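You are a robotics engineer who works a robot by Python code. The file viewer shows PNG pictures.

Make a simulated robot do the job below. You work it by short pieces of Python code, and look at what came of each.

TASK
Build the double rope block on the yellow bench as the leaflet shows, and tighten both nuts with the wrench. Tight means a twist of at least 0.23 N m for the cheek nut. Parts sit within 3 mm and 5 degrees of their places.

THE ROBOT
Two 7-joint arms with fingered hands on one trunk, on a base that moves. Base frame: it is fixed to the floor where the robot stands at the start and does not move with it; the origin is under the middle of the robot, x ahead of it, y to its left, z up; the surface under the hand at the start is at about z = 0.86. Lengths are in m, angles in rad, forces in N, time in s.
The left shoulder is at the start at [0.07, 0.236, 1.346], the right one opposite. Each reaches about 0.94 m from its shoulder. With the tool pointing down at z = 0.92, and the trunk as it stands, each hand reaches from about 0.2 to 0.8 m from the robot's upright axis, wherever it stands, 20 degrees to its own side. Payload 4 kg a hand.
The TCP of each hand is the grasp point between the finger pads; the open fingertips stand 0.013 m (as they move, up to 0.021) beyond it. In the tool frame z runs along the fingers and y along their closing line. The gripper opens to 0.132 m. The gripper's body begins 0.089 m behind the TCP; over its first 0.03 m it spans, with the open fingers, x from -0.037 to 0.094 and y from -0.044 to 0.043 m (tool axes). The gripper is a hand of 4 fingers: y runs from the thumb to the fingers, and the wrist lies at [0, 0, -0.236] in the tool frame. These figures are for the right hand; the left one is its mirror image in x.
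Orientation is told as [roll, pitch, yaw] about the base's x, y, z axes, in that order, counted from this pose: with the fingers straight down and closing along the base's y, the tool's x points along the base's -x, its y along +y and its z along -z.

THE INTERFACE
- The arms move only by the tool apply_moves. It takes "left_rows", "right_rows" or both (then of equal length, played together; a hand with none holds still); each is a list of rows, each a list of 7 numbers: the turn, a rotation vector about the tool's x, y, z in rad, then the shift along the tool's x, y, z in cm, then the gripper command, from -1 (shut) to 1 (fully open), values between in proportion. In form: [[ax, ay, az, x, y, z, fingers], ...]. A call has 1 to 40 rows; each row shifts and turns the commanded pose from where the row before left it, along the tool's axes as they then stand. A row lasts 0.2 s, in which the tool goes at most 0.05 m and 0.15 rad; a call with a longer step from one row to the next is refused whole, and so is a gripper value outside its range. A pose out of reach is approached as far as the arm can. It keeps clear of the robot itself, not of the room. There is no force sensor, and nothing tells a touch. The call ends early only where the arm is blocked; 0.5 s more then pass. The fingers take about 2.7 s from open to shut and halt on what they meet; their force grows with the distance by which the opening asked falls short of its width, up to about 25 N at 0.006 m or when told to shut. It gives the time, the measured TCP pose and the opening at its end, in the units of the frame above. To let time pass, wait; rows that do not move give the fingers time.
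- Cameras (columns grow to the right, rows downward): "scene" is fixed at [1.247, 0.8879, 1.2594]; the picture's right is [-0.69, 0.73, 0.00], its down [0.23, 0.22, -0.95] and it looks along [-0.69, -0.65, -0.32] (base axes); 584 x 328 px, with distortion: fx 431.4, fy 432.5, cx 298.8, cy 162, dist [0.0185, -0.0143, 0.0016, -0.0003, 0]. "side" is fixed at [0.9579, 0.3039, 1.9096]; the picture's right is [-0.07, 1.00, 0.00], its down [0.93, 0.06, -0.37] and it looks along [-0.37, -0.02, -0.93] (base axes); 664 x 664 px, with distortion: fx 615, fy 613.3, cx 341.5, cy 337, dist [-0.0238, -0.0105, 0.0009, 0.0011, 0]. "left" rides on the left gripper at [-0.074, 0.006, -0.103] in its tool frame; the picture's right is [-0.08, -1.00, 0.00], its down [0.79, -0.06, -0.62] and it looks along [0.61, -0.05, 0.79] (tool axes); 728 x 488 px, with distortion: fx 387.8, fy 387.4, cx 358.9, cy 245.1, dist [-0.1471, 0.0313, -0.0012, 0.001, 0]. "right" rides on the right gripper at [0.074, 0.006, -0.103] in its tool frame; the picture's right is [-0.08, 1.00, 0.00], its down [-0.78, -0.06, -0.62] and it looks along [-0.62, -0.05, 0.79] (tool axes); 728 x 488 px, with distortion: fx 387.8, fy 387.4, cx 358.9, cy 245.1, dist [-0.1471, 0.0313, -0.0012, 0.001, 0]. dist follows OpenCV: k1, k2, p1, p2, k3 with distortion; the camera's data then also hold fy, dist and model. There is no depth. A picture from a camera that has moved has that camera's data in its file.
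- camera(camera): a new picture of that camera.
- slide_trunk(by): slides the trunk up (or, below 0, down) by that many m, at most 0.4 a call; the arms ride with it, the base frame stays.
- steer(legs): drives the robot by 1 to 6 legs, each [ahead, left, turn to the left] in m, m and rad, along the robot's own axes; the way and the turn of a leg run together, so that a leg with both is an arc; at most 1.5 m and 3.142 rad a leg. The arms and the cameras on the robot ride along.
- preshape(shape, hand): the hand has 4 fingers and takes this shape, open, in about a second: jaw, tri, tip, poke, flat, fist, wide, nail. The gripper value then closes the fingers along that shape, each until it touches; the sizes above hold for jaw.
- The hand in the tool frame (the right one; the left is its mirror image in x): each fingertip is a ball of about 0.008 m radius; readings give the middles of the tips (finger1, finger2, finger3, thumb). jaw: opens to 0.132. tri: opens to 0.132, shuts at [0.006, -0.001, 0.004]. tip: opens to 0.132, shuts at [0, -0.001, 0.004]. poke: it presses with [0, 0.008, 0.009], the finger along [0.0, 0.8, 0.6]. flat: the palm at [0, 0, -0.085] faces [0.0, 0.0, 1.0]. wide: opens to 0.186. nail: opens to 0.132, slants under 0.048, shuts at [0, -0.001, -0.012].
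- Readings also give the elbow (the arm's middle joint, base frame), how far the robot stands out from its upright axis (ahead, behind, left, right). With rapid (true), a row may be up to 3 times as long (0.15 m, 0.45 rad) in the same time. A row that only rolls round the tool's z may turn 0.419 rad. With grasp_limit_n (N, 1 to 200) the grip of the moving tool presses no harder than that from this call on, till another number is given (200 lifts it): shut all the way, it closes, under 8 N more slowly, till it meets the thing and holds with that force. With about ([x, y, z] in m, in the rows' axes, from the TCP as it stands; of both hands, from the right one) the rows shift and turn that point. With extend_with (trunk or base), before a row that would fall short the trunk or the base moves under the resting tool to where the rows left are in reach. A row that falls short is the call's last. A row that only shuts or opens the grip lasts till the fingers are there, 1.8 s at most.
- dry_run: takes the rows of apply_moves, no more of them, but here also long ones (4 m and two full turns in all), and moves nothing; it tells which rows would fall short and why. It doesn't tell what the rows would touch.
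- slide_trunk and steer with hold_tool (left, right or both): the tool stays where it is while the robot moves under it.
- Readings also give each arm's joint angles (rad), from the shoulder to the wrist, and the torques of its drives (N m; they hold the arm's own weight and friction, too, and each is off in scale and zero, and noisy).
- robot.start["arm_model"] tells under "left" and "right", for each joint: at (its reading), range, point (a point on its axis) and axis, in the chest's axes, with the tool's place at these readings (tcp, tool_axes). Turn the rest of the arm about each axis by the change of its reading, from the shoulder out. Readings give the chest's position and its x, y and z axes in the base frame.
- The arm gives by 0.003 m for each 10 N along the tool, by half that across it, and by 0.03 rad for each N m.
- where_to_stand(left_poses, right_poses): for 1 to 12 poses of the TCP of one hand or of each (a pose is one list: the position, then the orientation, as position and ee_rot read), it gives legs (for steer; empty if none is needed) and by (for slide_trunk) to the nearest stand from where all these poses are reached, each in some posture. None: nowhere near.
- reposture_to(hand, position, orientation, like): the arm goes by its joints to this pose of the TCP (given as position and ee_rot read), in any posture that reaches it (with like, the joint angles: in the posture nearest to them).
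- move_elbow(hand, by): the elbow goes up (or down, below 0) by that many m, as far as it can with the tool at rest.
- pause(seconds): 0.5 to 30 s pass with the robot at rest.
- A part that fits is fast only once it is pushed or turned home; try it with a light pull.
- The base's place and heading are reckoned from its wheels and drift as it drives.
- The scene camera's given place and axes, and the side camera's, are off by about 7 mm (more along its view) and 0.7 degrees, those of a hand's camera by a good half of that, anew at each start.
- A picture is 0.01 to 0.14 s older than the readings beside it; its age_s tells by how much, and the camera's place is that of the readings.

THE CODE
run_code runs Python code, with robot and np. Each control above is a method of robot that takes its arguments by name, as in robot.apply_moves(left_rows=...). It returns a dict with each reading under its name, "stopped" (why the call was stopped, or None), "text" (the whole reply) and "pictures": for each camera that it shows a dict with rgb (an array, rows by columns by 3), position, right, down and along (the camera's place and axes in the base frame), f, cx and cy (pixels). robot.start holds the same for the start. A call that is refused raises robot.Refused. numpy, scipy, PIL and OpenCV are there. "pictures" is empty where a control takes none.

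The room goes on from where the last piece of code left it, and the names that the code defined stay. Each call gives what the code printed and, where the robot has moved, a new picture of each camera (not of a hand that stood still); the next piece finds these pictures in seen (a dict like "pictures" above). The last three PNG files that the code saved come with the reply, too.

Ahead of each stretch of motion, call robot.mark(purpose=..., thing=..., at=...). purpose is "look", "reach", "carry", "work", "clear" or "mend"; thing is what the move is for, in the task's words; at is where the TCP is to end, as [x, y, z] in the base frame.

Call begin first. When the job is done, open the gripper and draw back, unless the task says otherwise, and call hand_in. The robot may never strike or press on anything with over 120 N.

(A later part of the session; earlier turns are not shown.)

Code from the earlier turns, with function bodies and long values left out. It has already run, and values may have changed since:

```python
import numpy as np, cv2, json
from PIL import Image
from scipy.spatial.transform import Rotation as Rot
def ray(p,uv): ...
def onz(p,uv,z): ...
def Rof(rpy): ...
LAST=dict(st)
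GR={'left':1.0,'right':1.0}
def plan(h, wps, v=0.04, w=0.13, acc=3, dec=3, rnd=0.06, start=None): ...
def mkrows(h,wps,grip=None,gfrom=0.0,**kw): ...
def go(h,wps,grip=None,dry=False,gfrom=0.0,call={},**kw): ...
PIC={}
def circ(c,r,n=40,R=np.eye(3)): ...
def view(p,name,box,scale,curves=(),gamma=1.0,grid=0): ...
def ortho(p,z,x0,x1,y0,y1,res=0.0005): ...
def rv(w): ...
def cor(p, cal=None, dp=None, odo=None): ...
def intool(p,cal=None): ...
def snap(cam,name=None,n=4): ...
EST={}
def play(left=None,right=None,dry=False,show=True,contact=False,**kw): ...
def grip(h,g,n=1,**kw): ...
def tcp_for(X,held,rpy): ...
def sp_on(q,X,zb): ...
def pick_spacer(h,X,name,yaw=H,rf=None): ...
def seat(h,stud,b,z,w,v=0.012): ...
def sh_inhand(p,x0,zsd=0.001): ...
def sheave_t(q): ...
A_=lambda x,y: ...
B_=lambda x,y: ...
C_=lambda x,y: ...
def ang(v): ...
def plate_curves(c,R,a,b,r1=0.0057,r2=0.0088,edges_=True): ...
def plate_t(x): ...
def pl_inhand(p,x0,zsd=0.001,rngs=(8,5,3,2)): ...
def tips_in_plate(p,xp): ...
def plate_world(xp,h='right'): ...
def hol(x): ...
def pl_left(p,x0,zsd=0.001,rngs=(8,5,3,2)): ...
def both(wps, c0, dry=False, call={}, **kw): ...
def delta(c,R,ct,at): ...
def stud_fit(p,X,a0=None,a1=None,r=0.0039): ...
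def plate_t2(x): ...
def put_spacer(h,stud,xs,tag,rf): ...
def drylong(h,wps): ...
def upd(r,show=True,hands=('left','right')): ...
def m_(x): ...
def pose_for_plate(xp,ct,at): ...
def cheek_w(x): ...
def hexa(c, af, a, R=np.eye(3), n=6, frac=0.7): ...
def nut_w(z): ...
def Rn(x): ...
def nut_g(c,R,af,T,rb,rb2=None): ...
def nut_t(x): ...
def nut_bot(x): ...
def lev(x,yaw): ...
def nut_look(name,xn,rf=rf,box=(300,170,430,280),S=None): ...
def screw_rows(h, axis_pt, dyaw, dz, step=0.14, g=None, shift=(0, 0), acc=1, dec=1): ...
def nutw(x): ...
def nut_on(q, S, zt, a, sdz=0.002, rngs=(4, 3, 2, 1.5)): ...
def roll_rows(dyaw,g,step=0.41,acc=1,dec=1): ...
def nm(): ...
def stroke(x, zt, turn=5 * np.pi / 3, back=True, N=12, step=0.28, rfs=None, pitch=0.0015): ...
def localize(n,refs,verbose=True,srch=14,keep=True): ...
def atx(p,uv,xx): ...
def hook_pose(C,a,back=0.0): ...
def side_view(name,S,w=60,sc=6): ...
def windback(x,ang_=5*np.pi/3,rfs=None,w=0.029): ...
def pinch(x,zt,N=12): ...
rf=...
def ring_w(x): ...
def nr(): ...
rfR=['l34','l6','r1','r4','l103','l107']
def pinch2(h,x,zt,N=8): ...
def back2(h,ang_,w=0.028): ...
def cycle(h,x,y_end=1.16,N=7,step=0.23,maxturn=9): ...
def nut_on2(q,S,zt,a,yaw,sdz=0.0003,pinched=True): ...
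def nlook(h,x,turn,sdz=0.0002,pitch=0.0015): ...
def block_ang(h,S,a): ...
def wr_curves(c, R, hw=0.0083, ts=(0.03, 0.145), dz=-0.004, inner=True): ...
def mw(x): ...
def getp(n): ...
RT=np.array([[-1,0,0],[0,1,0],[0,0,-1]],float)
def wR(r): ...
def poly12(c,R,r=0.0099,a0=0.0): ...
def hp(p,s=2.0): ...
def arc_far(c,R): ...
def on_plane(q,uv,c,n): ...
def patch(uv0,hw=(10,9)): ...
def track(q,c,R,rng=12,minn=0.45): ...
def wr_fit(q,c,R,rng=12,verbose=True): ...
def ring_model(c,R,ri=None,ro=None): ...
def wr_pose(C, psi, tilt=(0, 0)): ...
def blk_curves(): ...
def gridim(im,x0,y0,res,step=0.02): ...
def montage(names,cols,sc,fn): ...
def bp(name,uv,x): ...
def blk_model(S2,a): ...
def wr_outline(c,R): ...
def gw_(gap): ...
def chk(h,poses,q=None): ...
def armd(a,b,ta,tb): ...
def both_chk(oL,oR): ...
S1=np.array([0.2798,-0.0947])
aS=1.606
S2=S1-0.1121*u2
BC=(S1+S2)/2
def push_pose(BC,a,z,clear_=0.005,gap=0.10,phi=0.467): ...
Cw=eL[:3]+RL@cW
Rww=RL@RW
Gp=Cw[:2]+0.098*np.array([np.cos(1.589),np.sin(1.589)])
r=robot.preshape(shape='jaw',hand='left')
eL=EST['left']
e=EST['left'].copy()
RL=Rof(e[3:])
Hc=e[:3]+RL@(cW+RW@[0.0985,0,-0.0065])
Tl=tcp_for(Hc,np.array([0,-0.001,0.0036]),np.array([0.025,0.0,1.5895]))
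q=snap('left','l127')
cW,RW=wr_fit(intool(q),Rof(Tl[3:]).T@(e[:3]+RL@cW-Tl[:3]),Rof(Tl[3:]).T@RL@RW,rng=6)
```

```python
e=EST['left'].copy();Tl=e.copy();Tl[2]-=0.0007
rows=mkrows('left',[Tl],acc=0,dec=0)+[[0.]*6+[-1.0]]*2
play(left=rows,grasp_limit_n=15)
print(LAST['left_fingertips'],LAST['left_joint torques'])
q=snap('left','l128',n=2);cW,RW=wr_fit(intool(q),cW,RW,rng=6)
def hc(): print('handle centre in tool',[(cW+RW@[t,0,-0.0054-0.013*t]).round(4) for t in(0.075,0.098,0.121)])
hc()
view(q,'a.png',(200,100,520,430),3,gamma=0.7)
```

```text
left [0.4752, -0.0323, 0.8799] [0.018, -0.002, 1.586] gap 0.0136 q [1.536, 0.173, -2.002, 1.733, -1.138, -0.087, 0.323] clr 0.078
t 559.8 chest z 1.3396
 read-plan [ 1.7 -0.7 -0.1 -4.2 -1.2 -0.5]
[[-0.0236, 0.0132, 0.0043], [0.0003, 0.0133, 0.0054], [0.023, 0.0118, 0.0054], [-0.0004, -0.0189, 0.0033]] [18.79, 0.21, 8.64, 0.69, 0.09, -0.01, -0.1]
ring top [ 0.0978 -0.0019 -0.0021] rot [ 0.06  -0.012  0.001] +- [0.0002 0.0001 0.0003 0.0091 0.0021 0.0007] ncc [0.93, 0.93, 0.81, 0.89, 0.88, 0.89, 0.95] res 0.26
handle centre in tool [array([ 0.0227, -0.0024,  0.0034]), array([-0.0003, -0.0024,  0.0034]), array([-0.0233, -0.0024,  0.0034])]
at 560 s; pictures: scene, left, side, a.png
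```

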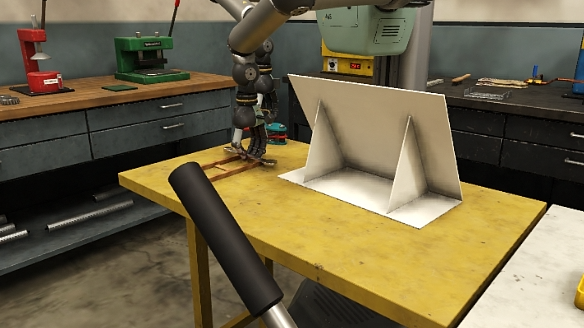

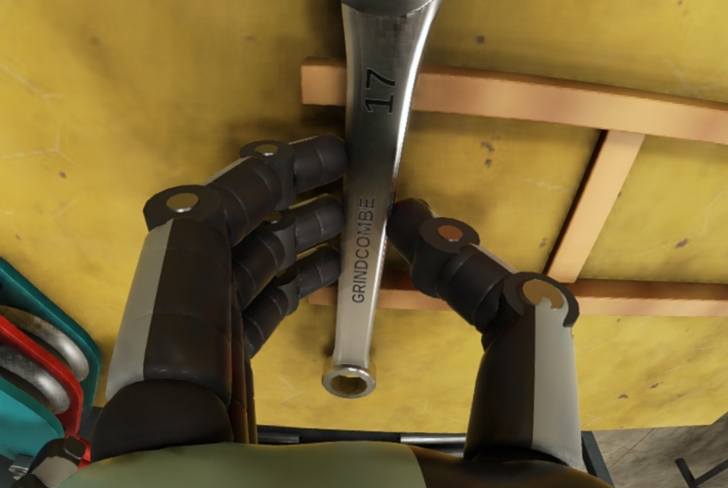

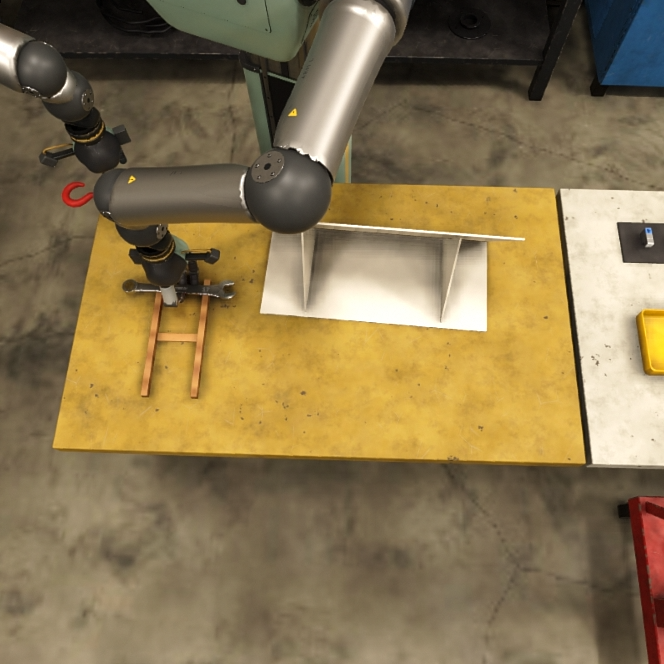

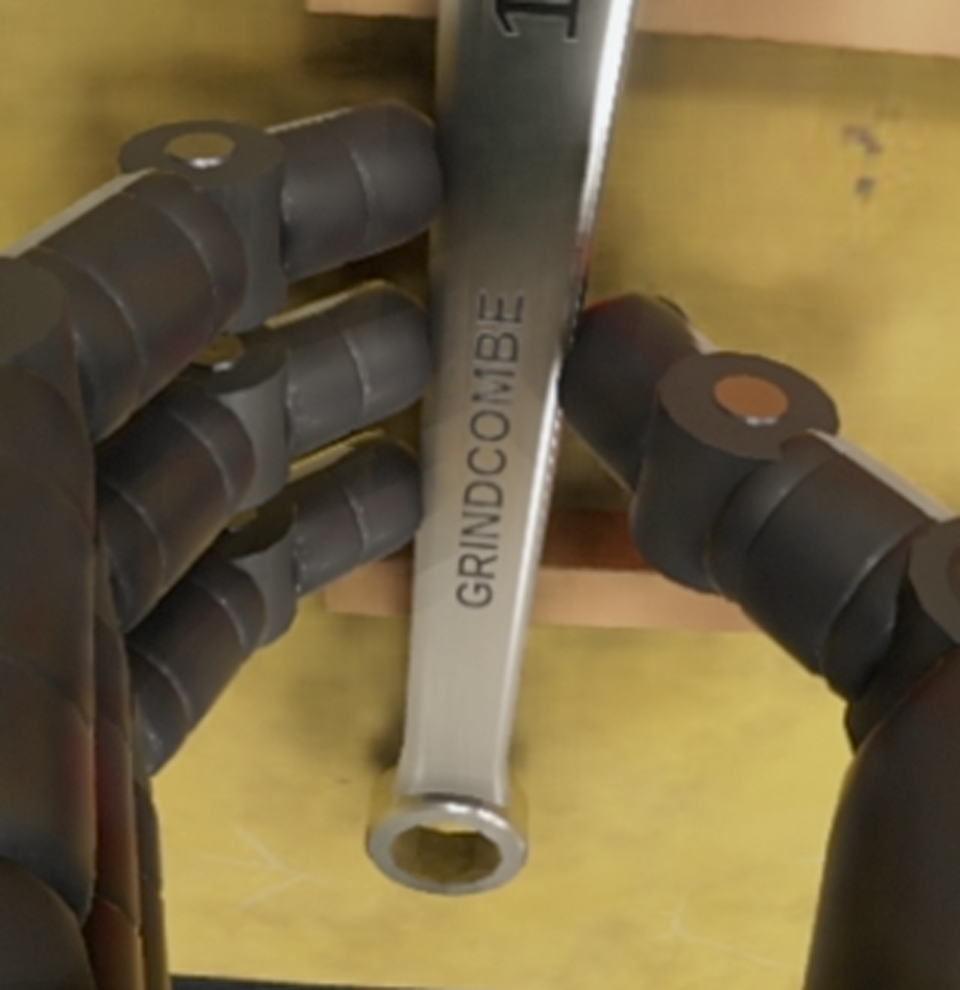

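```python
e=EST['left'].copy();Tl=e+[0.03,0,0.016,0,0,0]
rowsL=mkrows('left',[e+[0,0,0.014,0,0,0],Tl],v=0.009,rnd=0.006,acc=1,dec=1)
Pp=push_pose(BC,aS,0.8917);rowsR=mkrows('right',[Pp],v=0.011,acc=1,dec=2)
robot.mark(purpose='mend',thing='rope block (push it back to its place); wrench lifted',at=[float(v) for v in Pp[:3]])
play(left=rowsL,right=rowsR)
print(LAST['left_fingertips'],LAST['right_fingertips'])
q=snap('left','l129',n=2);cW,RW=wr_fit(intool(q),cW,RW,rng=6);hc()
pr=snap('right','r79',n=2);localize('r79',rfR+['r74','r75','r76','r77','r78'],keep=False)
view(cor(pr),'b.png',(100,0,640,440),2,curves=blk_curves(),gamma=0.7)
```

```text
left [0.5039, -0.0318, 0.896] [0.018, 0.0, 1.586] gap 0.0133 q [1.569, 0.199, -1.988, 1.686, -1.15, -0.033, 0.255] clr 0.094
right [0.2917, -0.1688, 0.8926] [0.004, -0.003, 2.068] gap 0.0995 q [1.564, 0.675, -2.145, 2.36, -1.143, -0.403, -0.806] clr 0.25
t 561.6 chest z 1.3396
 read-plan [-0.3  0.1  0.  -2.5  1.3 -0.3]
 read-plan [-0.7 -0.   0.9  4.  -3.  -2.4]
[[-0.0234, 0.0115, 0.0058], [0.0005, 0.0121, 0.0062], [0.023, 0.0118, 0.0054], [-0.0004, -0.0189, 0.0033]] [[0.0228, 0.0582, 0.0056], [-0.0003, 0.0579, 0.0063], [-0.023, 0.0584, 0.0068], [-0.0005, -0.0584, 0.0035]]
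ring top [ 0.0977 -0.0015 -0.0035] rot [0.073 0.004 0.006] +- [0.0002 0.     0.0003 0.0088 0.0021 0.0007] ncc [0.94, 0.94, 0.87, 0.91, 0.91, 0.88, 0.97] res 0.04
handle centre in tool [array([ 0.0227, -0.0024,  0.0032]), array([-0.0003, -0.0026,  0.0036]), array([-0.0233, -0.0027,  0.004 ])]
r79 dp [-0.8 -0.  -0.5 -0.5 -1.4  1.2] +- [0.1 0.  0.1 0.2 0.2 0.2] res 0.51 TCP [ 0.2928 -0.1691  0.8917  0.0011 -0.0019  2.0728]
at 562 s; pictures: scene, right, left, side, b.png
```

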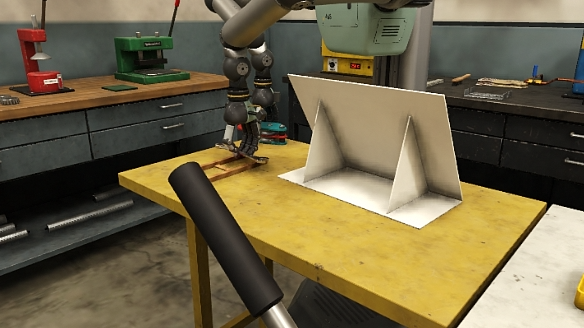

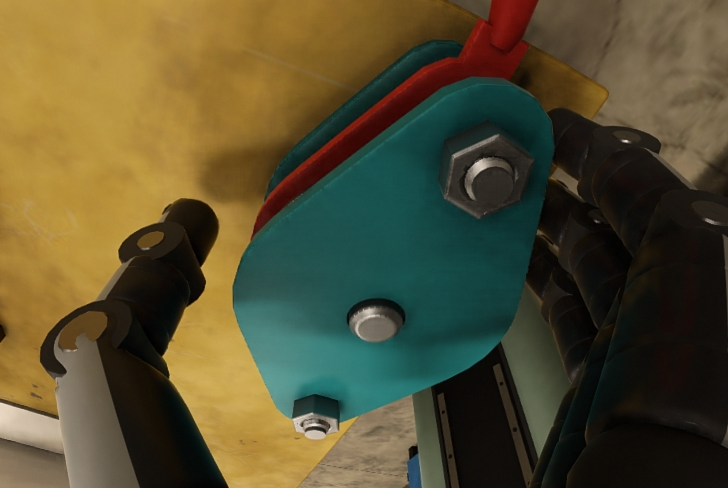

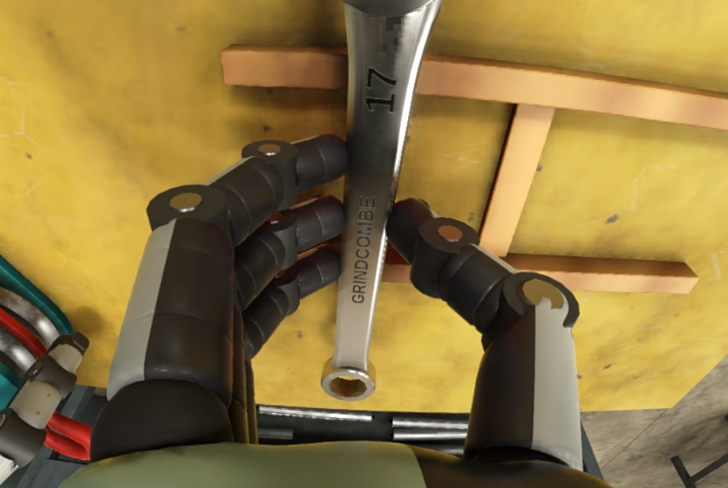

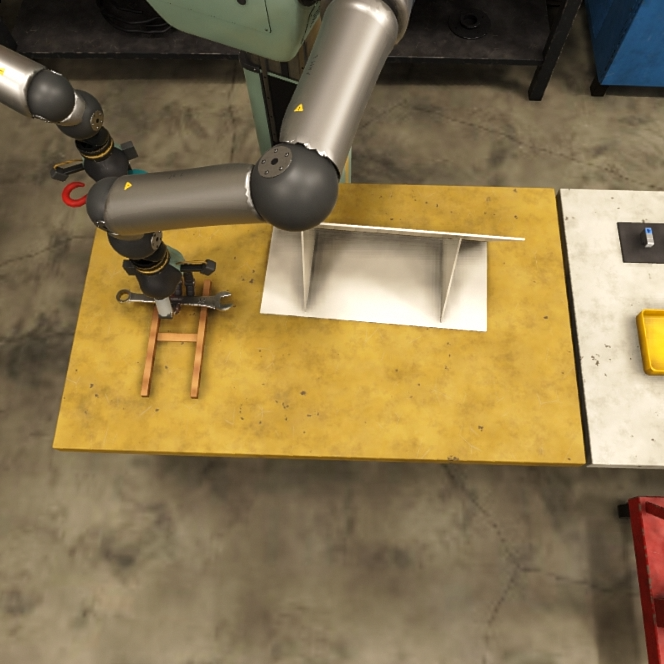

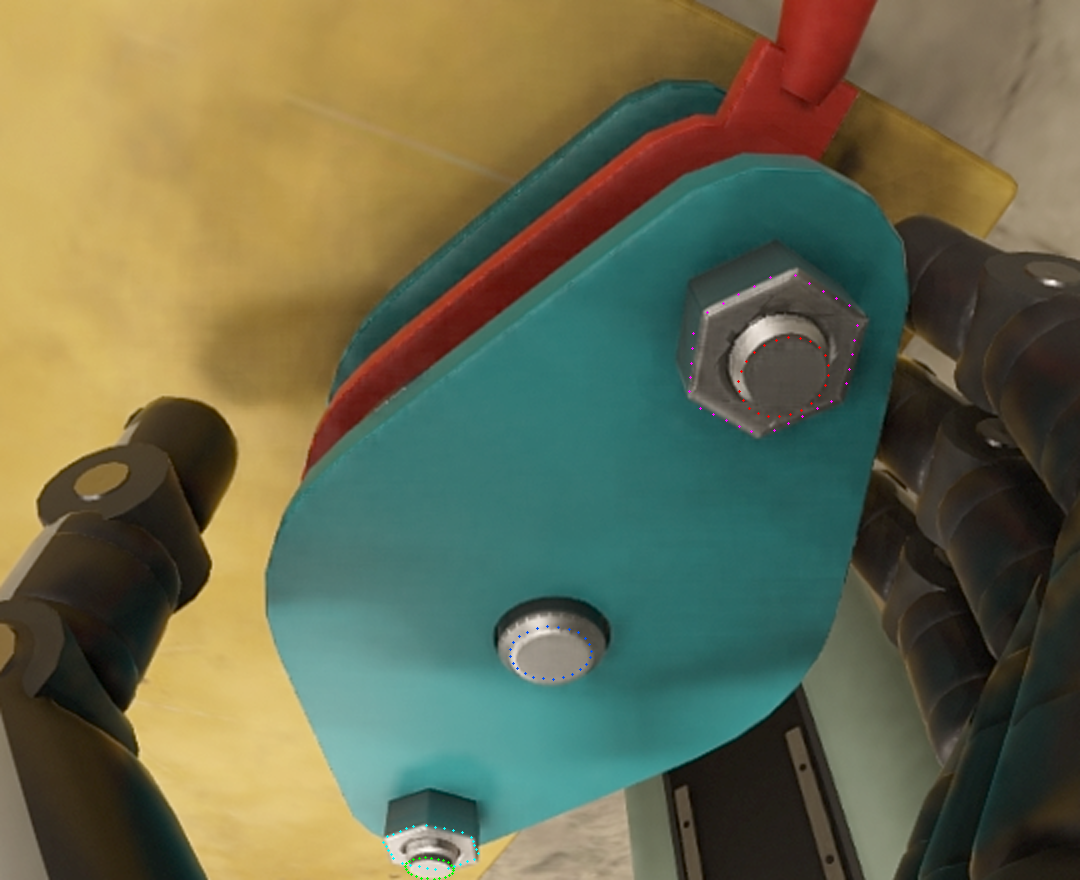

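```python
for n in['r78','r79']:
    x2,_=nut_on2(cor(PIC[n]),S2,0.9213,0.35,0,pinched=False);x1,_=nut_on2(cor(PIC[n]),S1,0.9213,0.38,0,pinched=False)
    print(n,'block',np.arctan2(*(x1[:2]-x2[:2])[::-1]),np.linalg.norm(x1[:2]-x2[:2]))
x1,_=nut_on2(cor(PIC['r77']),S1,0.9213,0.38,0,pinched=False)
e=EST['right'].copy();Tr=e.copy();Tr[:2]+=0.096*np.array([np.cos(0.70),np.sin(0.70)]);Tr[3:5]=0
robot.mark(purpose='mend',thing='rope block (push it back to its place)',at=[float(v) for v in Tr[:3]])
go('right',[Tr],v=0.011,acc=2,dec=2)
print(LAST['right_fingertips'],LAST['right_joint torques'])
pr=snap('right','r80',n=2);localize('r80',rfR+['r74','r75','r76','r77','r78'],keep=False)
q=snap('left','l130',n=2);cW,RW=wr_fit(intool(q),cW,RW,rng=6);hc()
Image.fromarray(gridim(ortho(cor(pr),0.9213,0.28,0.42,-0.2,0.0,0.0002),0.28,-0.2,0.0002,0.01)).save('a.png')
```

```text
nut [ 0.2837 -0.2067  0.9207  0.3947] score 33
nut [ 0.28   -0.0945  0.9214  0.4276] score 45
r78 block 1.604203266424864 0.11224849812397172
nut [ 0.2842 -0.2075  0.9228  0.3858] score 44
nut [ 0.2796 -0.0943  0.9213  0.4557] score 33
r79 block 1.6121634654760943 0.11324447608027476
nut [ 0.2799 -0.0946  0.9209  0.4636] score 42
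right [0.3638, -0.1077, 0.8924] [0.004, -0.002, 2.071] gap 0.1044 q [1.553, 0.41, -2.056, 2.138, -1.157, -0.271, -0.733] clr 0.186
t 564.3 chest z 1.3439
 read-plan [-1.3  0.4  0.7  4.  -2.   0.8]
[[0.0233, 0.0599, 0.005], [0.0004, 0.0616, 0.0058], [-0.0231, 0.0617, 0.0055], [0.0005, -0.0594, 0.0041]] [24.5, 0.2, 7.06, -0.69, 0.94, -0.31, -0.09]
r80 dp [-0.1 -0.2 -0.1 -0.9 -0.2  1.5] +- [0.1 0.1 0.1 0.2 0.2 0.2] res 0.59 TCP [ 0.365  -0.1079  0.8915  0.0038 -0.0011  2.0768]
ring top [ 0.0978 -0.0014 -0.0002] rot [0.057 0.069 0.028] +- [0.0011 0.0011 0.0033 0.1986 0.0312 0.022 ] ncc [0.93, 0.91] res 0.48
handle centre in tool [array([ 0.0235, -0.004 ,  0.0112]), array([ 0.0005, -0.0047,  0.0131]), array([-0.0224, -0.0053,  0.015 ])]
at 566 s; pictures: scene, right, left, side, a.png
```

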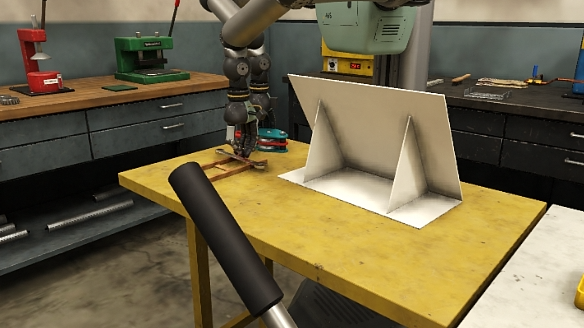

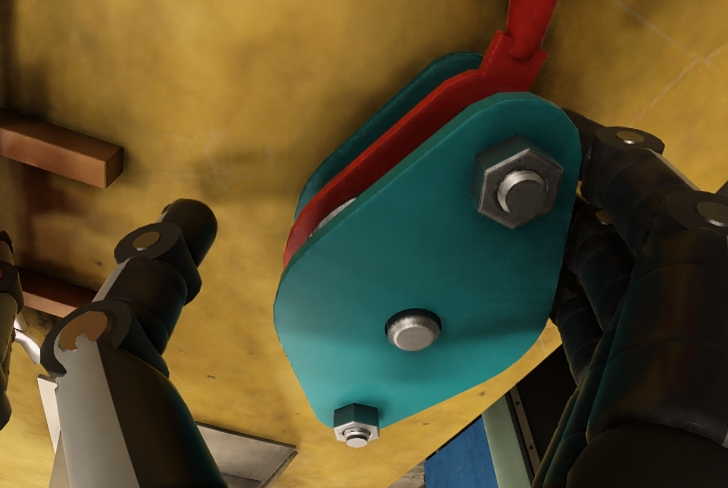

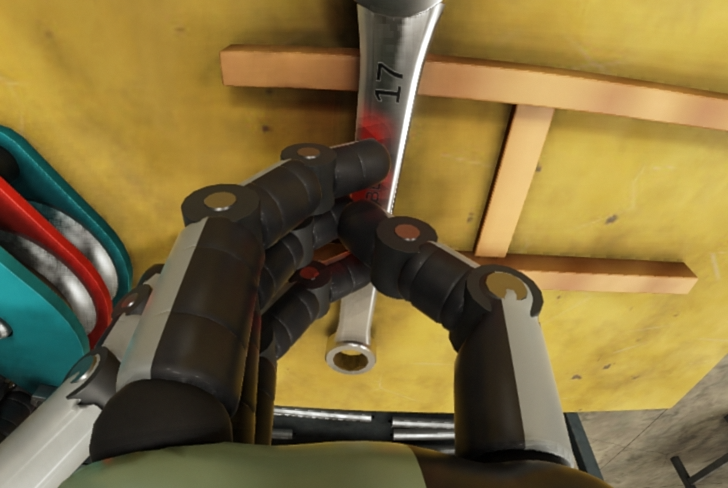

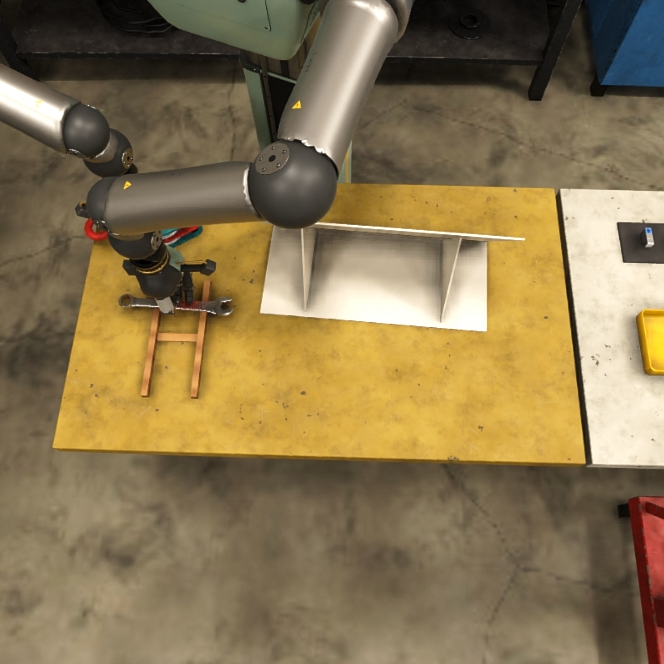

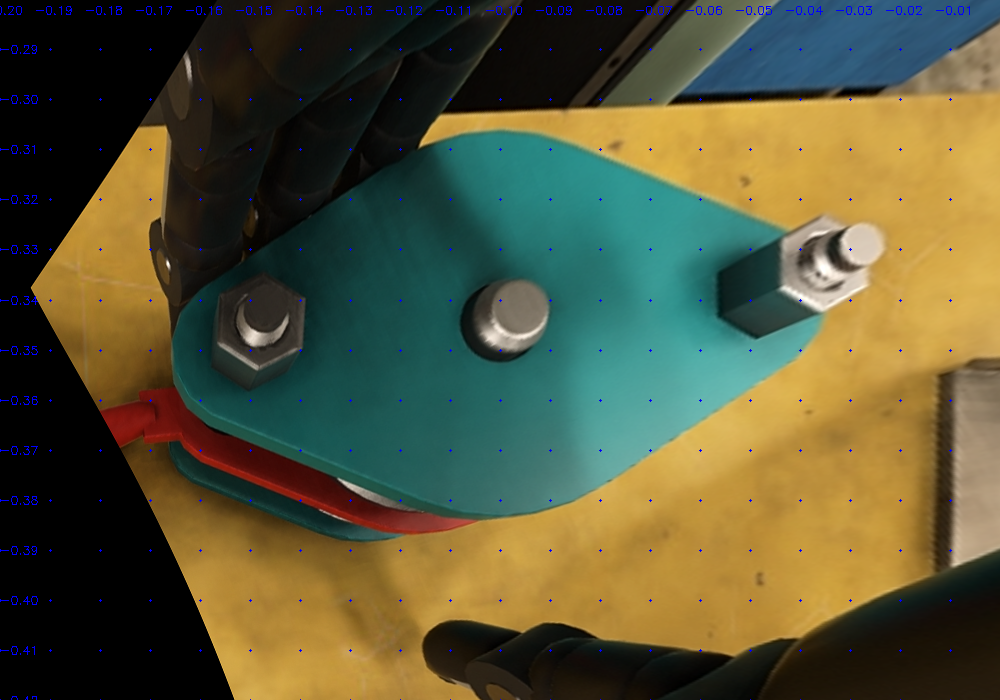

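```python
qr=cor(PIC['r80'])
x2,_=nut_on2(qr,[0.3452,-0.1472],0.9213,0.36,0,pinched=False);x1,_=nut_on2(qr,[0.333,-0.036],0.9213,0.42,0,pinched=False)
S2=x2[:2].copy();aS=np.arctan2(*(x1[:2]-x2[:2])[::-1]);u2=np.array([np.cos(aS),np.sin(aS)]);print(aS,np.linalg.norm(x1[:2]-x2[:2]))
mid=(x1[:2]+x2[:2])/2;S1=mid+0.0561*u2;S2=mid-0.0561*u2;BC=mid;ub=np.r_[u2,0];HK=np.r_[S2-0.0690*u2,0.8867];print(S1,S2,HK)
nb=np.array([-u2[1],u2[0],0])
def vstop(back): return hook_pose(HK-back*ub,aS)
e=EST['right'].copy()
w1=np.r_[np.r_[BC,0.8917]-0.052*ub-0.006*nb,0,-0.05,aS+0.08]
w2=hook_pose(HK+0.01*ub+[0,0,0.002],aS);w2[4]=-0.55
w3=vstop(0.032)
wR_=[w1,w2,w3];kwR=dict(v=0.018,w=0.11,rnd=0.025,acc=1,dec=2)
oR=plan('right',wR_,**kwR)[1]
tips=np.array([[0.023,0.058,0.005],[0,0.058,0.005],[-0.023,0.058,0.005],[0,-0.059,0.004]])
for o in np.vstack([e,oR]):
    W=o[:3]+tips@Rof(o[3:]).T-np.r_[BC,0]
    print(o.round(3),[(round(w@ub,3),round(w@nb,3),round(w[2],3)) for w in W[[0,2,3]].tolist() for w in [np.array(w)]])
chk('right',[w3]);
```

```text
nut [ 0.3453 -0.1483  0.9229  0.46  ] score 43
nut [ 0.3328 -0.0358  0.9214  0.5133] score 29
1.680869653164567 0.11316363925255458
[ 0.3329 -0.0363] [ 0.3452 -0.1478] [ 0.3528 -0.2164  0.8867]
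[ 0.365 -0.108  0.892  0.004 -0.001  2.077] [(np.float64(-0.062), np.float64(0.021), np.float64(0.887)), (np.float64(-0.02), np.float64(0.038), np.float64(0.887)), (np.float64(0.004), np.float64(-0.078), np.float64(0.887))]
[ 0.363 -0.114  0.892  0.003 -0.009  2.024] [(np.float64(-0.065), np.float64(0.026), np.float64(0.887)), (np.float64(-0.022), np.float64(0.041), np.float64(0.887)), (np.float64(-0.004), np.float64(-0.077), np.float64(0.887))]
[ 0.358 -0.126  0.892  0.002 -0.026  1.917] [(np.float64(-0.071), np.float64(0.036), np.float64(0.886)), (np.float64(-0.027), np.float64(0.047), np.float64(0.887)), (np.float64(-0.022), np.float64(-0.072), np.float64(0.887))]
[ 0.354 -0.14   0.892  0.001 -0.067  1.819] [(np.float64(-0.079), np.float64(0.045), np.float64(0.885)), (np.float64(-0.034), np.float64(0.051), np.float64(0.888)), (np.float64(-0.041), np.float64(-0.068), np.float64(0.888))]
[ 0.351 -0.156  0.892  0.    -0.152  1.755] [(np.float64(-0.091), np.float64(0.051), np.float64(0.883)), (np.float64(-0.045), np.float64(0.054), np.float64(0.89)), (np.float64(-0.06), np.float64(-0.064), np.float64(0.888))]
[ 0.351 -0.17   0.892  0.    -0.256  1.728] [(np.float64(-0.103), np.float64(0.054), np.float64(0.881)), (np.float64(-0.058), np.float64(0.056), np.float64(0.893)), (np.float64(-0.075), np.float64(-0.062), np.float64(0.888))]
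[ 0.351 -0.185  0.892  0.    -0.362  1.711] [(np.float64(-0.115), np.float64(0.055), np.float64(0.879)), (np.float64(-0.072), np.float64(0.057), np.float64(0.895)), (np.float64(-0.09), np.float64(-0.061), np.float64(0.888))]
[ 0.352 -0.199  0.892  0.    -0.469  1.695] [(np.float64(-0.127), np.float64(0.057), np.float64(0.877)), (np.float64(-0.086), np.float64(0.058), np.float64(0.898)), (np.float64(-0.105), np.float64(-0.06), np.float64(0.888))]
[ 0.353 -0.216  0.892  0.    -0.575  1.684] [(np.float64(-0.142), np.float64(0.058), np.float64(0.875)), (np.float64(-0.103), np.float64(0.058), np.float64(0.9)), (np.float64(-0.123), np.float64(-0.059), np.float64(0.888))]
[ 0.354 -0.234  0.891  0.    -0.666  1.681] [(np.float64(-0.158), np.float64(0.059), np.float64(0.873)), (np.float64(-0.121), np.float64(0.059), np.float64(0.901)), (np.float64(-0.14), np.float64(-0.059), np.float64(0.888))]
[ 0.355 -0.245  0.89   0.    -0.722  1.681] [(np.float64(-0.168), np.float64(0.058), np.float64(0.871)), (np.float64(-0.134), np.float64(0.058), np.float64(0.902)), (np.float64(-0.152), np.float64(-0.059), np.float64(0.887))]
[ 0.356 -0.251  0.89   0.    -0.75   1.681] [(np.float64(-0.174), np.float64(0.058), np.float64(0.871)), (np.float64(-0.14), np.float64(0.058), np.float64(0.902)), (np.float64(-0.157), np.float64(-0.058), np.float64(0.887))]
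right [ 0.356 -0.251  0.89   0.    -0.75   1.681] [ 1.44  1.04 -2.07  1.68 -0.82  0.6  -1.36] 0.0001 leaflet 0.33 elbow [ 0.14 -0.48  1.3 ] wrist [ 0.37 -0.42  1.14]
at 566 s; pictures: none, as the robot has not moved
```

```python
gV=gw_(0.0465)
rowsR=mkrows('right',wR_,**kwR);n=len(rowsR)
for r_ in rowsR[-3:]: r_[6]=gV
rowsR+=[[0.]*6+[gV]]*2
rowsL=[[0.]*6+[gw_(0.028)]]*len(rowsR)
play(left=rowsL,right=rowsR,dry=True)
robot.mark(purpose='reach',thing='rope block (hook), to steady it',at=[float(v) for v in w3[:3]])
play(left=rowsL,right=rowsR)
print(LAST['left_fingertips'],LAST['right_fingertips'])
pr=snap('right','r81');localize('r81',['r1','r4','l34','l52','r29','r67','r69','r70','r73'],keep=False)
view(cor(pr),'a.png',(130,60,600,400),2.5,curves=blk_curves(),gamma=0.7)
q=snap('left','l131');localize('l131',rf+['l116','l117','l118','l119','l122'],keep=False);eL=EST['left'];RL=Rof(eL[3:])
cW,RW=wr_fit(intool(q),np.array([0.098,-0.003,0.0135]),rv([0.02,-0.013,0.02])@RT,rng=12);hc()
print('world ring',eL[:3]+RL@cW,Rot.from_matrix(RL@RW).as_euler('xyz'))
view(intool(q),'b.png',(200,0,520,430),2.4,gamma=0.8,curves=wr_outline(cW,RW))
```

```text
13 every row is in reach
left fingertips at the last pose, as now bent (base frame): [[0.504, -0.009, 0.893], [0.494, -0.032, 0.889], [0.505, -0.055, 0.893], [0.503, -0.032, 0.897]]
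right fingertips at the last pose, as now bent (base frame): [[0.3, -0.27, 0.871], [0.297, -0.253, 0.887], [0.295, -0.236, 0.903], [0.415, -0.241, 0.889]]
left [0.5042, -0.0321, 0.896] [0.018, -0.002, 1.586] gap 0.0269 q [1.574, 0.194, -2.005, 1.682, -1.133, -0.03, 0.257] clr 0.097
right [0.3569, -0.2503, 0.8919] [-0.006, -0.749, 1.677] gap 0.0517 q [1.422, 1.059, -2.037, 1.709, -0.831, 0.581, -1.354] clr 0.329
t 571.3 chest z 1.3434
 read-plan [ 0.1 -0.2  0.  -1.5 -1.2 -0.2]
 read-plan [ 2.2  1.8  1.9 -6.   1.  -1.2]
[[-0.0237, 0.0223, 0.0058], [-0.0005, 0.0217, 0.0047], [0.0226, 0.0219, 0.0058], [0.0001, -0.0238, 0.0038]] [[0.0227, 0.031, 0.0048], [0.0006, 0.0309, 0.0042], [-0.0231, 0.0306, 0.0044], [-0.0002, -0.0385, 0.003]]
r81 dp [-0.2  0.6 -0.8  0.4 -0.4  1.4] +- [0.1 0.1 0.1 0.1 0.1 0.3] res 1.06 TCP [ 0.3579 -0.249   0.8906 -0.0074 -0.7497  1.6821]
l131 dp [-0.1  0.3 -0.6 -0.   2.1 -1.1] +- [0.1 0.  0.1 0.2 0.2 0.2] res 0.44 TCP [ 0.5045 -0.0312  0.896   0.0207 -0.0014  1.5874]
ring top [ 0.0987 -0.0029  0.014 ] rot [ 0.05  -0.011  0.022] +- [0.0002 0.0001 0.0004 0.0101 0.0025 0.0007] ncc [0.95, 0.93, 0.76, 0.89, 0.88, 0.9, 0.96] res 0.13
handle centre in tool [array([ 0.0237, -0.0048,  0.0195]), array([ 0.0007, -0.0053,  0.0196]), array([-0.0223, -0.0059,  0.0196])]
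world ring [ 0.5087 -0.1298  0.8818] [-0.029  -0.012   1.5659]
at 571 s; pictures: scene, right, left, side, a.png, b.png
```

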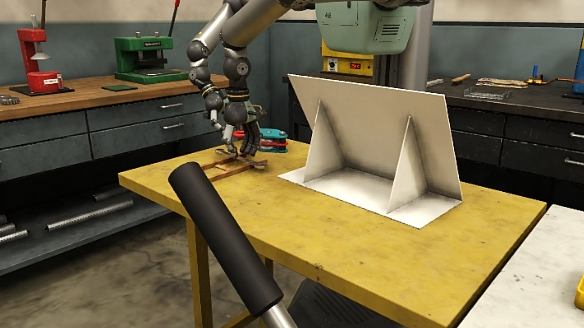

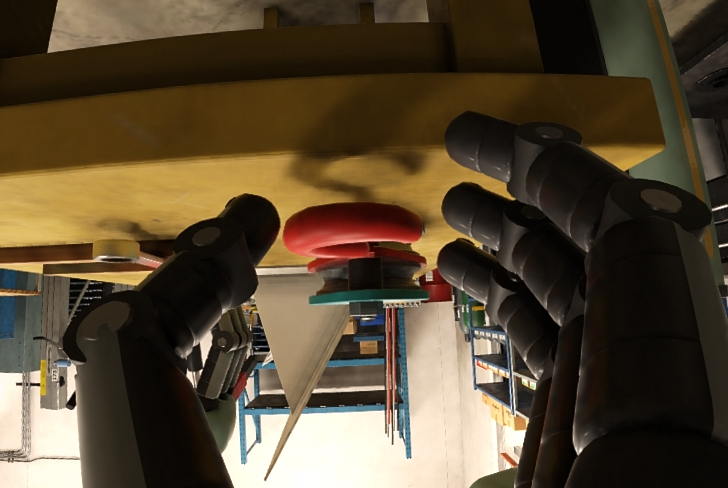

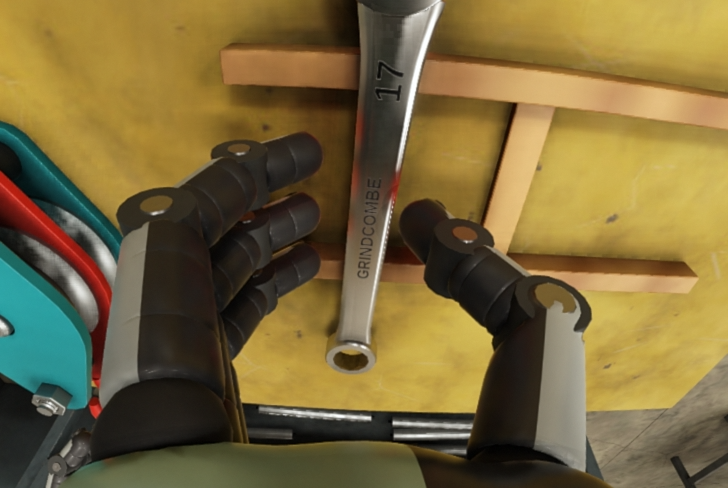

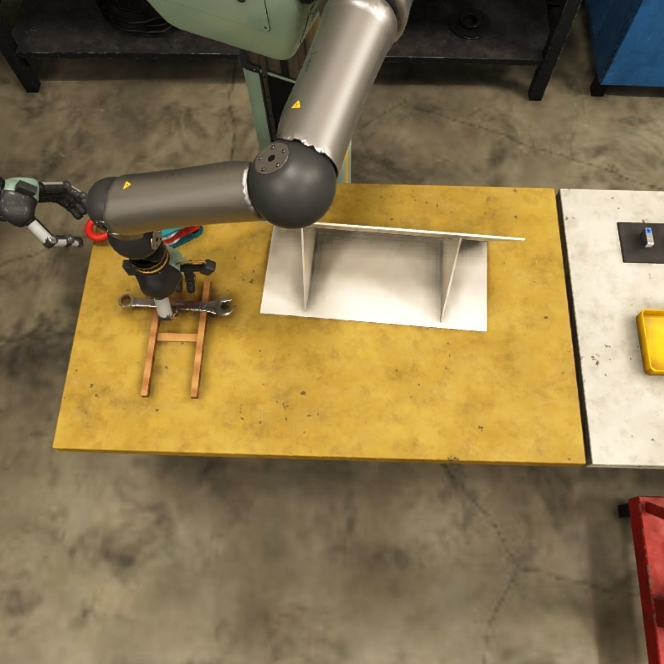

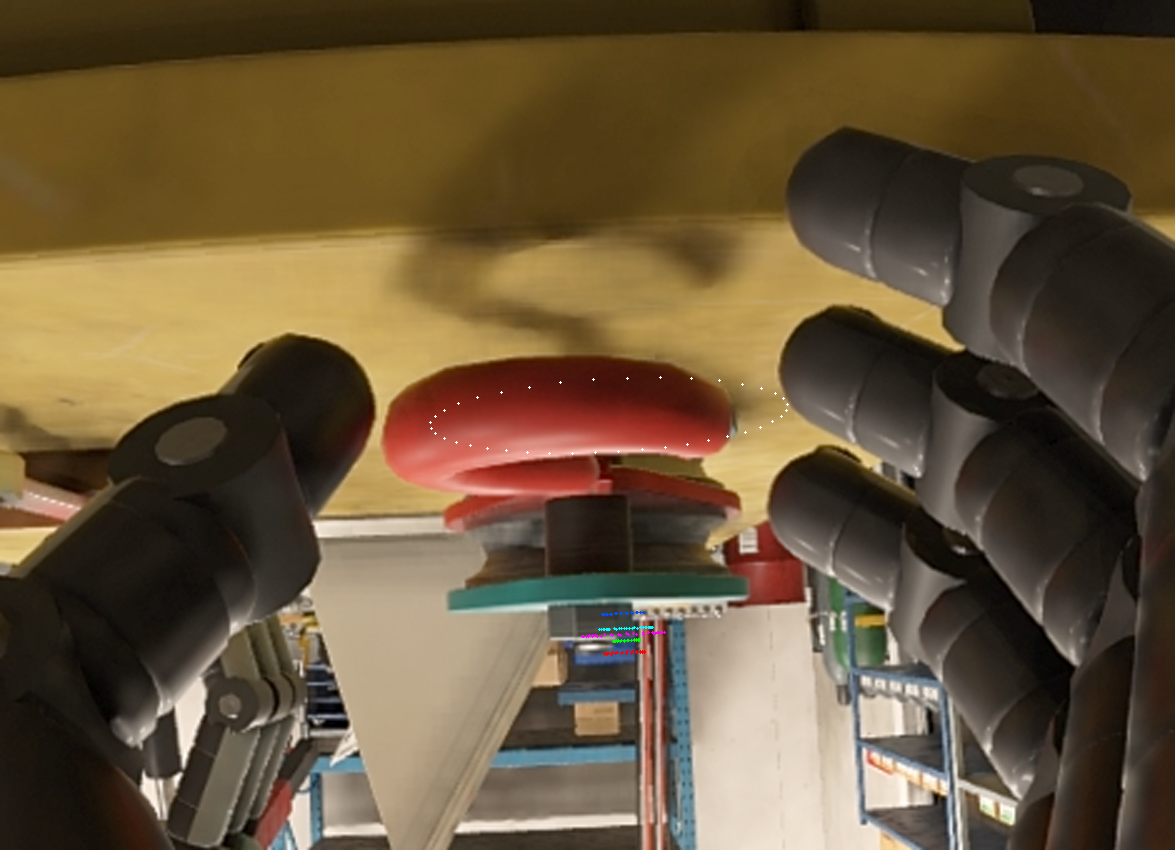

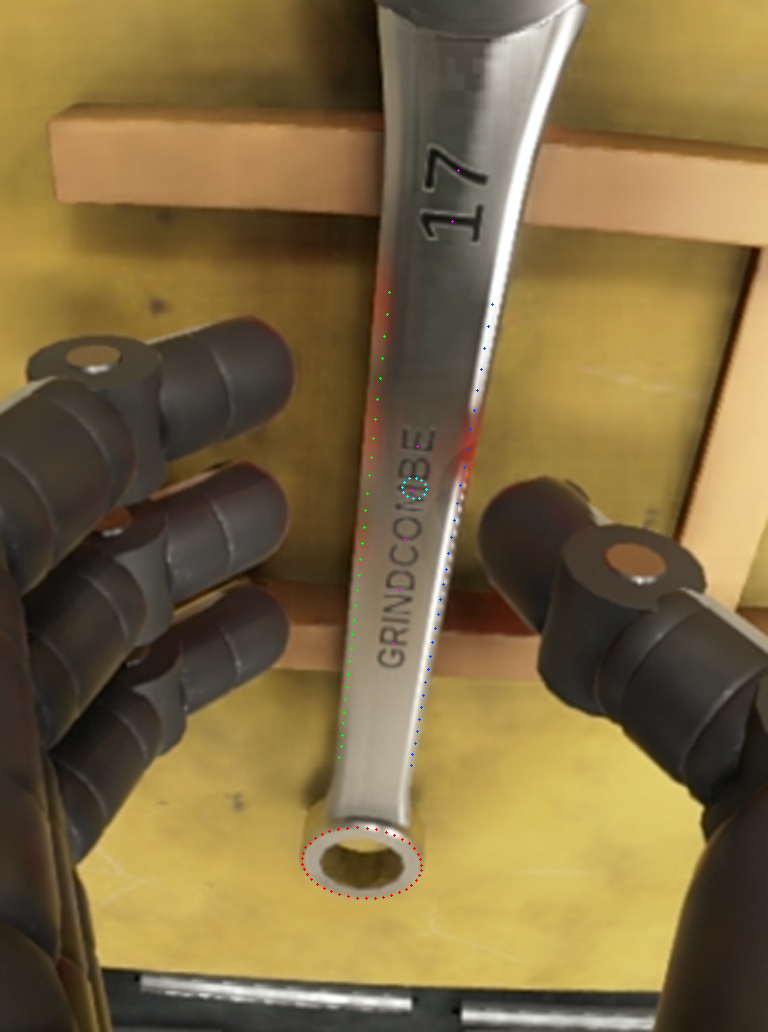

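```python
print(PIC['l129']['tips'],PIC['l130']['tips'])
ql=cor(PIC['l131']);qr=cor(PIC['r81'])
print('S2 from left',onz(ql,[[47,404]],0.9254))
Image.fromarray(gridim(ortho(ql,0.9213,0.30,0.42,-0.2,0.0,0.0002),0.30,-0.2,0.0002,0.01)).save('a.png')
def tri(qs,uvs):
    A=np.zeros((3,3));b=np.zeros(3)
    for q,uv in zip(qs,uvs):
        d=ray(q,np.array([uv],float))[0];d=d/np.linalg.norm(d);M=np.eye(3)-np.outer(d,d);A+=M;b+=M@np.array(q['position'])
    return np.linalg.solve(A,b)
view(qr,'b.png',(300,260,440,340),8,gamma=0.7,grid=10)
view(ql,'c.png',(10,365,100,445),10,gamma=0.8,grid=10)
print(LAST['right_fingertips'],PIC['r81']['tips'])
```

```text
[[-0.0234  0.0115  0.0058]
 [ 0.0005  0.0121  0.0062]
 [ 0.023   0.0118  0.0054]
 [-0.0004 -0.0189  0.0033]] [[-0.0231 -0.0034  0.0033]
 [ 0.0007  0.0093  0.0082]
 [ 0.0228 -0.0029  0.0027]
 [ 0.0001  0.0008 -0.001 ]]
S2 from left [ 0.3572 -0.135   0.9254]
[[0.0227, 0.031, 0.0048], [0.0006, 0.0309, 0.0042], [-0.0231, 0.0306, 0.0044], [-0.0002, -0.0385, 0.003]] [[ 0.0227  0.031   0.0048]
 [ 0.0006  0.0309  0.0042]
 [-0.0231  0.0306  0.0044]
 [-0.0002 -0.0385  0.003 ]]
at 571 s; pictures: a.png, b.png, c.png
```

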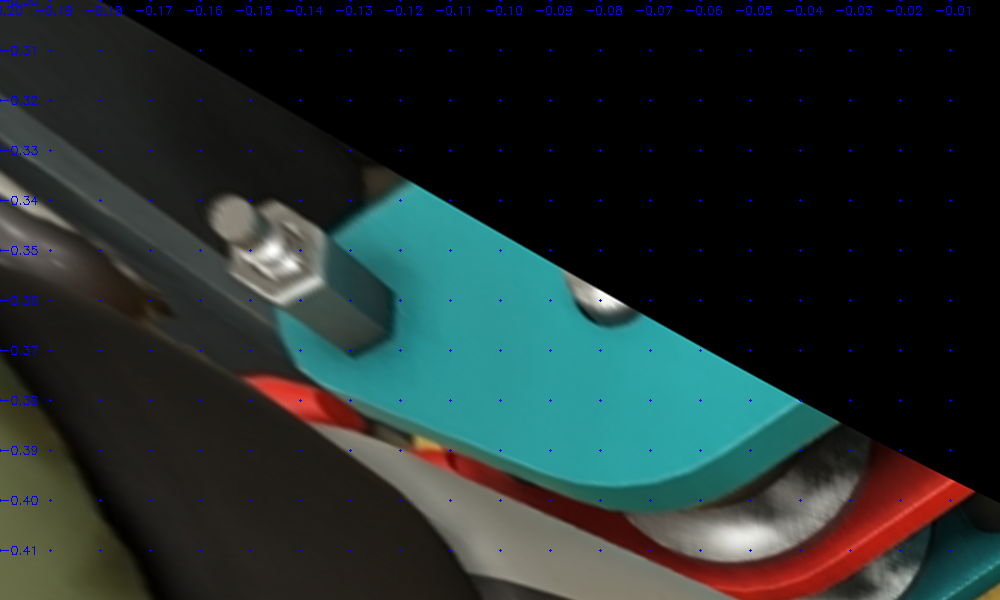

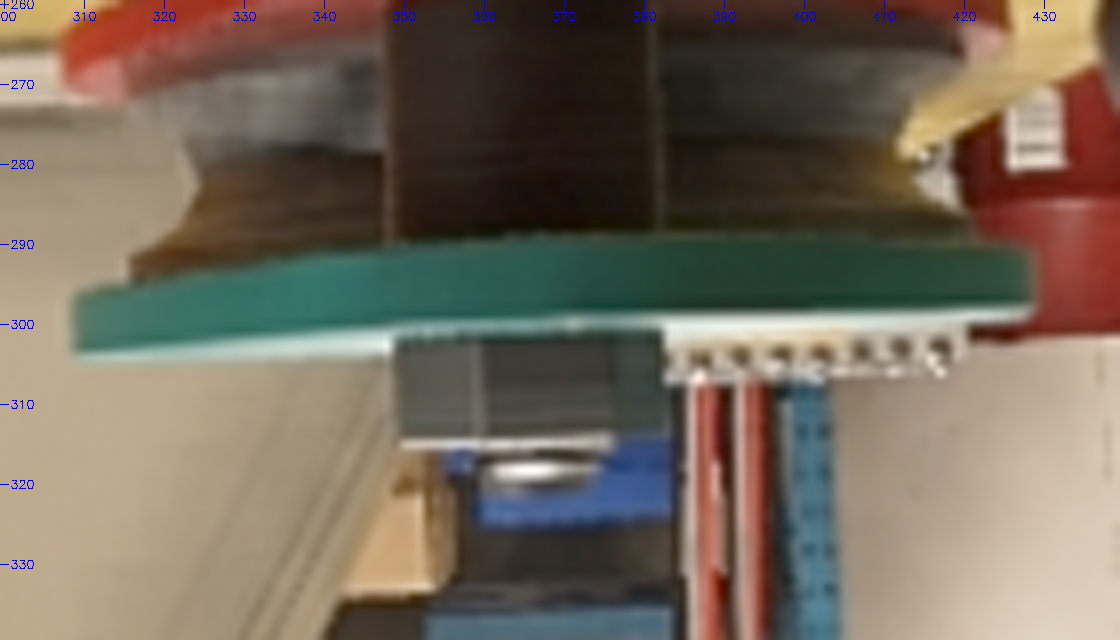

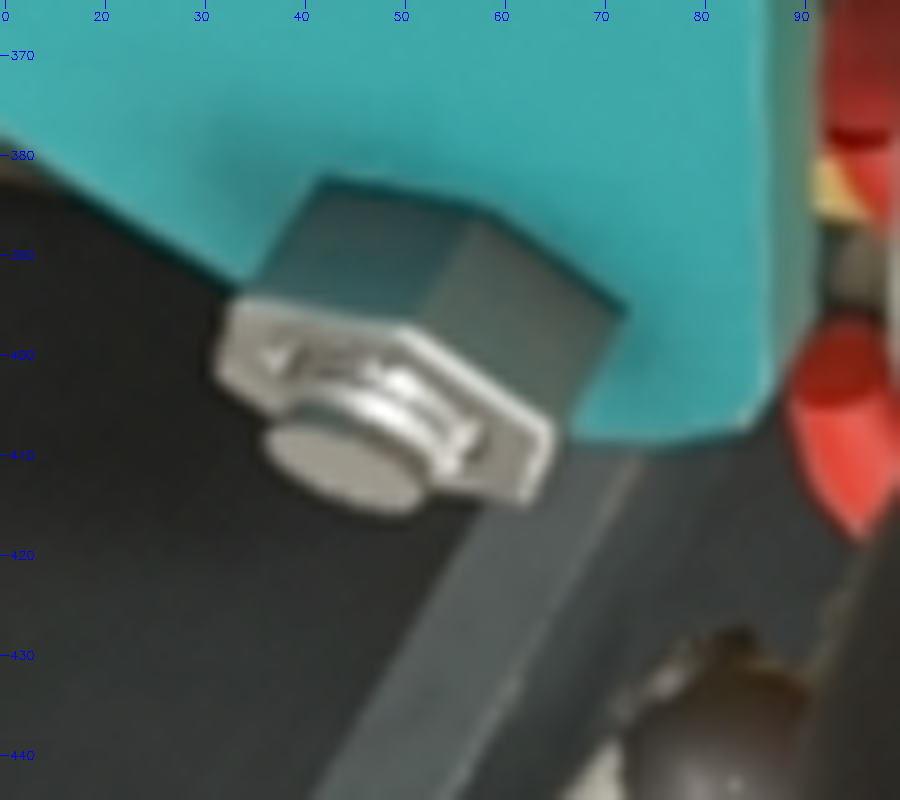

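```python
X=tri([ql,qr],[(44.2,411.5),(366.3,321)]);print('S2',X, onz(ql,[[44.2,411.5]],0.9254))
# hook from its silhouette in the right picture
d1=ray(qr,np.array([[283.5,233.]]))[0];d2=ray(qr,np.array([[423.5,225.]]))[0];o=np.array(qr['position'])
u1=d1[:2]/np.linalg.norm(d1[:2]);u2_=d2[:2]/np.linalg.norm(d2[:2]);half=np.arccos(u1@u2_)/2;m_=(u1+u2_)/np.linalg.norm(u1+u2_)
print('hook',o[:2]+m_*0.0285/np.sin(half),o)
S2=X[:2].copy();hk=o[:2]+m_*np.linalg.norm(S2-0.069*ub[:2]-o[:2]);aS=np.arctan2(*(S2-hk)[::-1]);print(hk,aS)
u2=np.array([np.cos(aS),np.sin(aS)]);ub=np.r_[u2,0];S1=S2+0.1121*u2;BC=(S1+S2)/2;HK=np.r_[S2-0.069*u2,0.8867]
eR=EST['right'];Rt=Rof(eR[3:]);tips=[eR[:3]+Rt@np.array(t) for t in LAST['right_fingertips']]
view(qr,'a.png',(170,90,520,350),3,curves=blk_curves()+[np.array(tips),circ([*BC,0.9136],0.043,60)],gamma=0.7)
view(ql,'b.png',(0,230,160,450),4,curves=blk_curves()+[circ([*BC,0.9136],0.043,90)],gamma=0.8)
print([(t-HK).round(4) for t in tips])
```

```text
S2 [ 0.352  -0.143   0.9257] [ 0.351  -0.1442  0.9254]
hook [ 0.3602 -0.2101] [ 0.3676 -0.3664  0.9174]
[ 0.3602 -0.2116] 1.6905629723046283
[array([-0.0316, -0.0541, -0.0152]), array([-0.0333, -0.0384,  0.0003]), array([-0.0349, -0.021 ,  0.0163]), array([ 0.0357, -0.0313,  0.0021])]
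at 571 s; pictures: a.png, b.png
```

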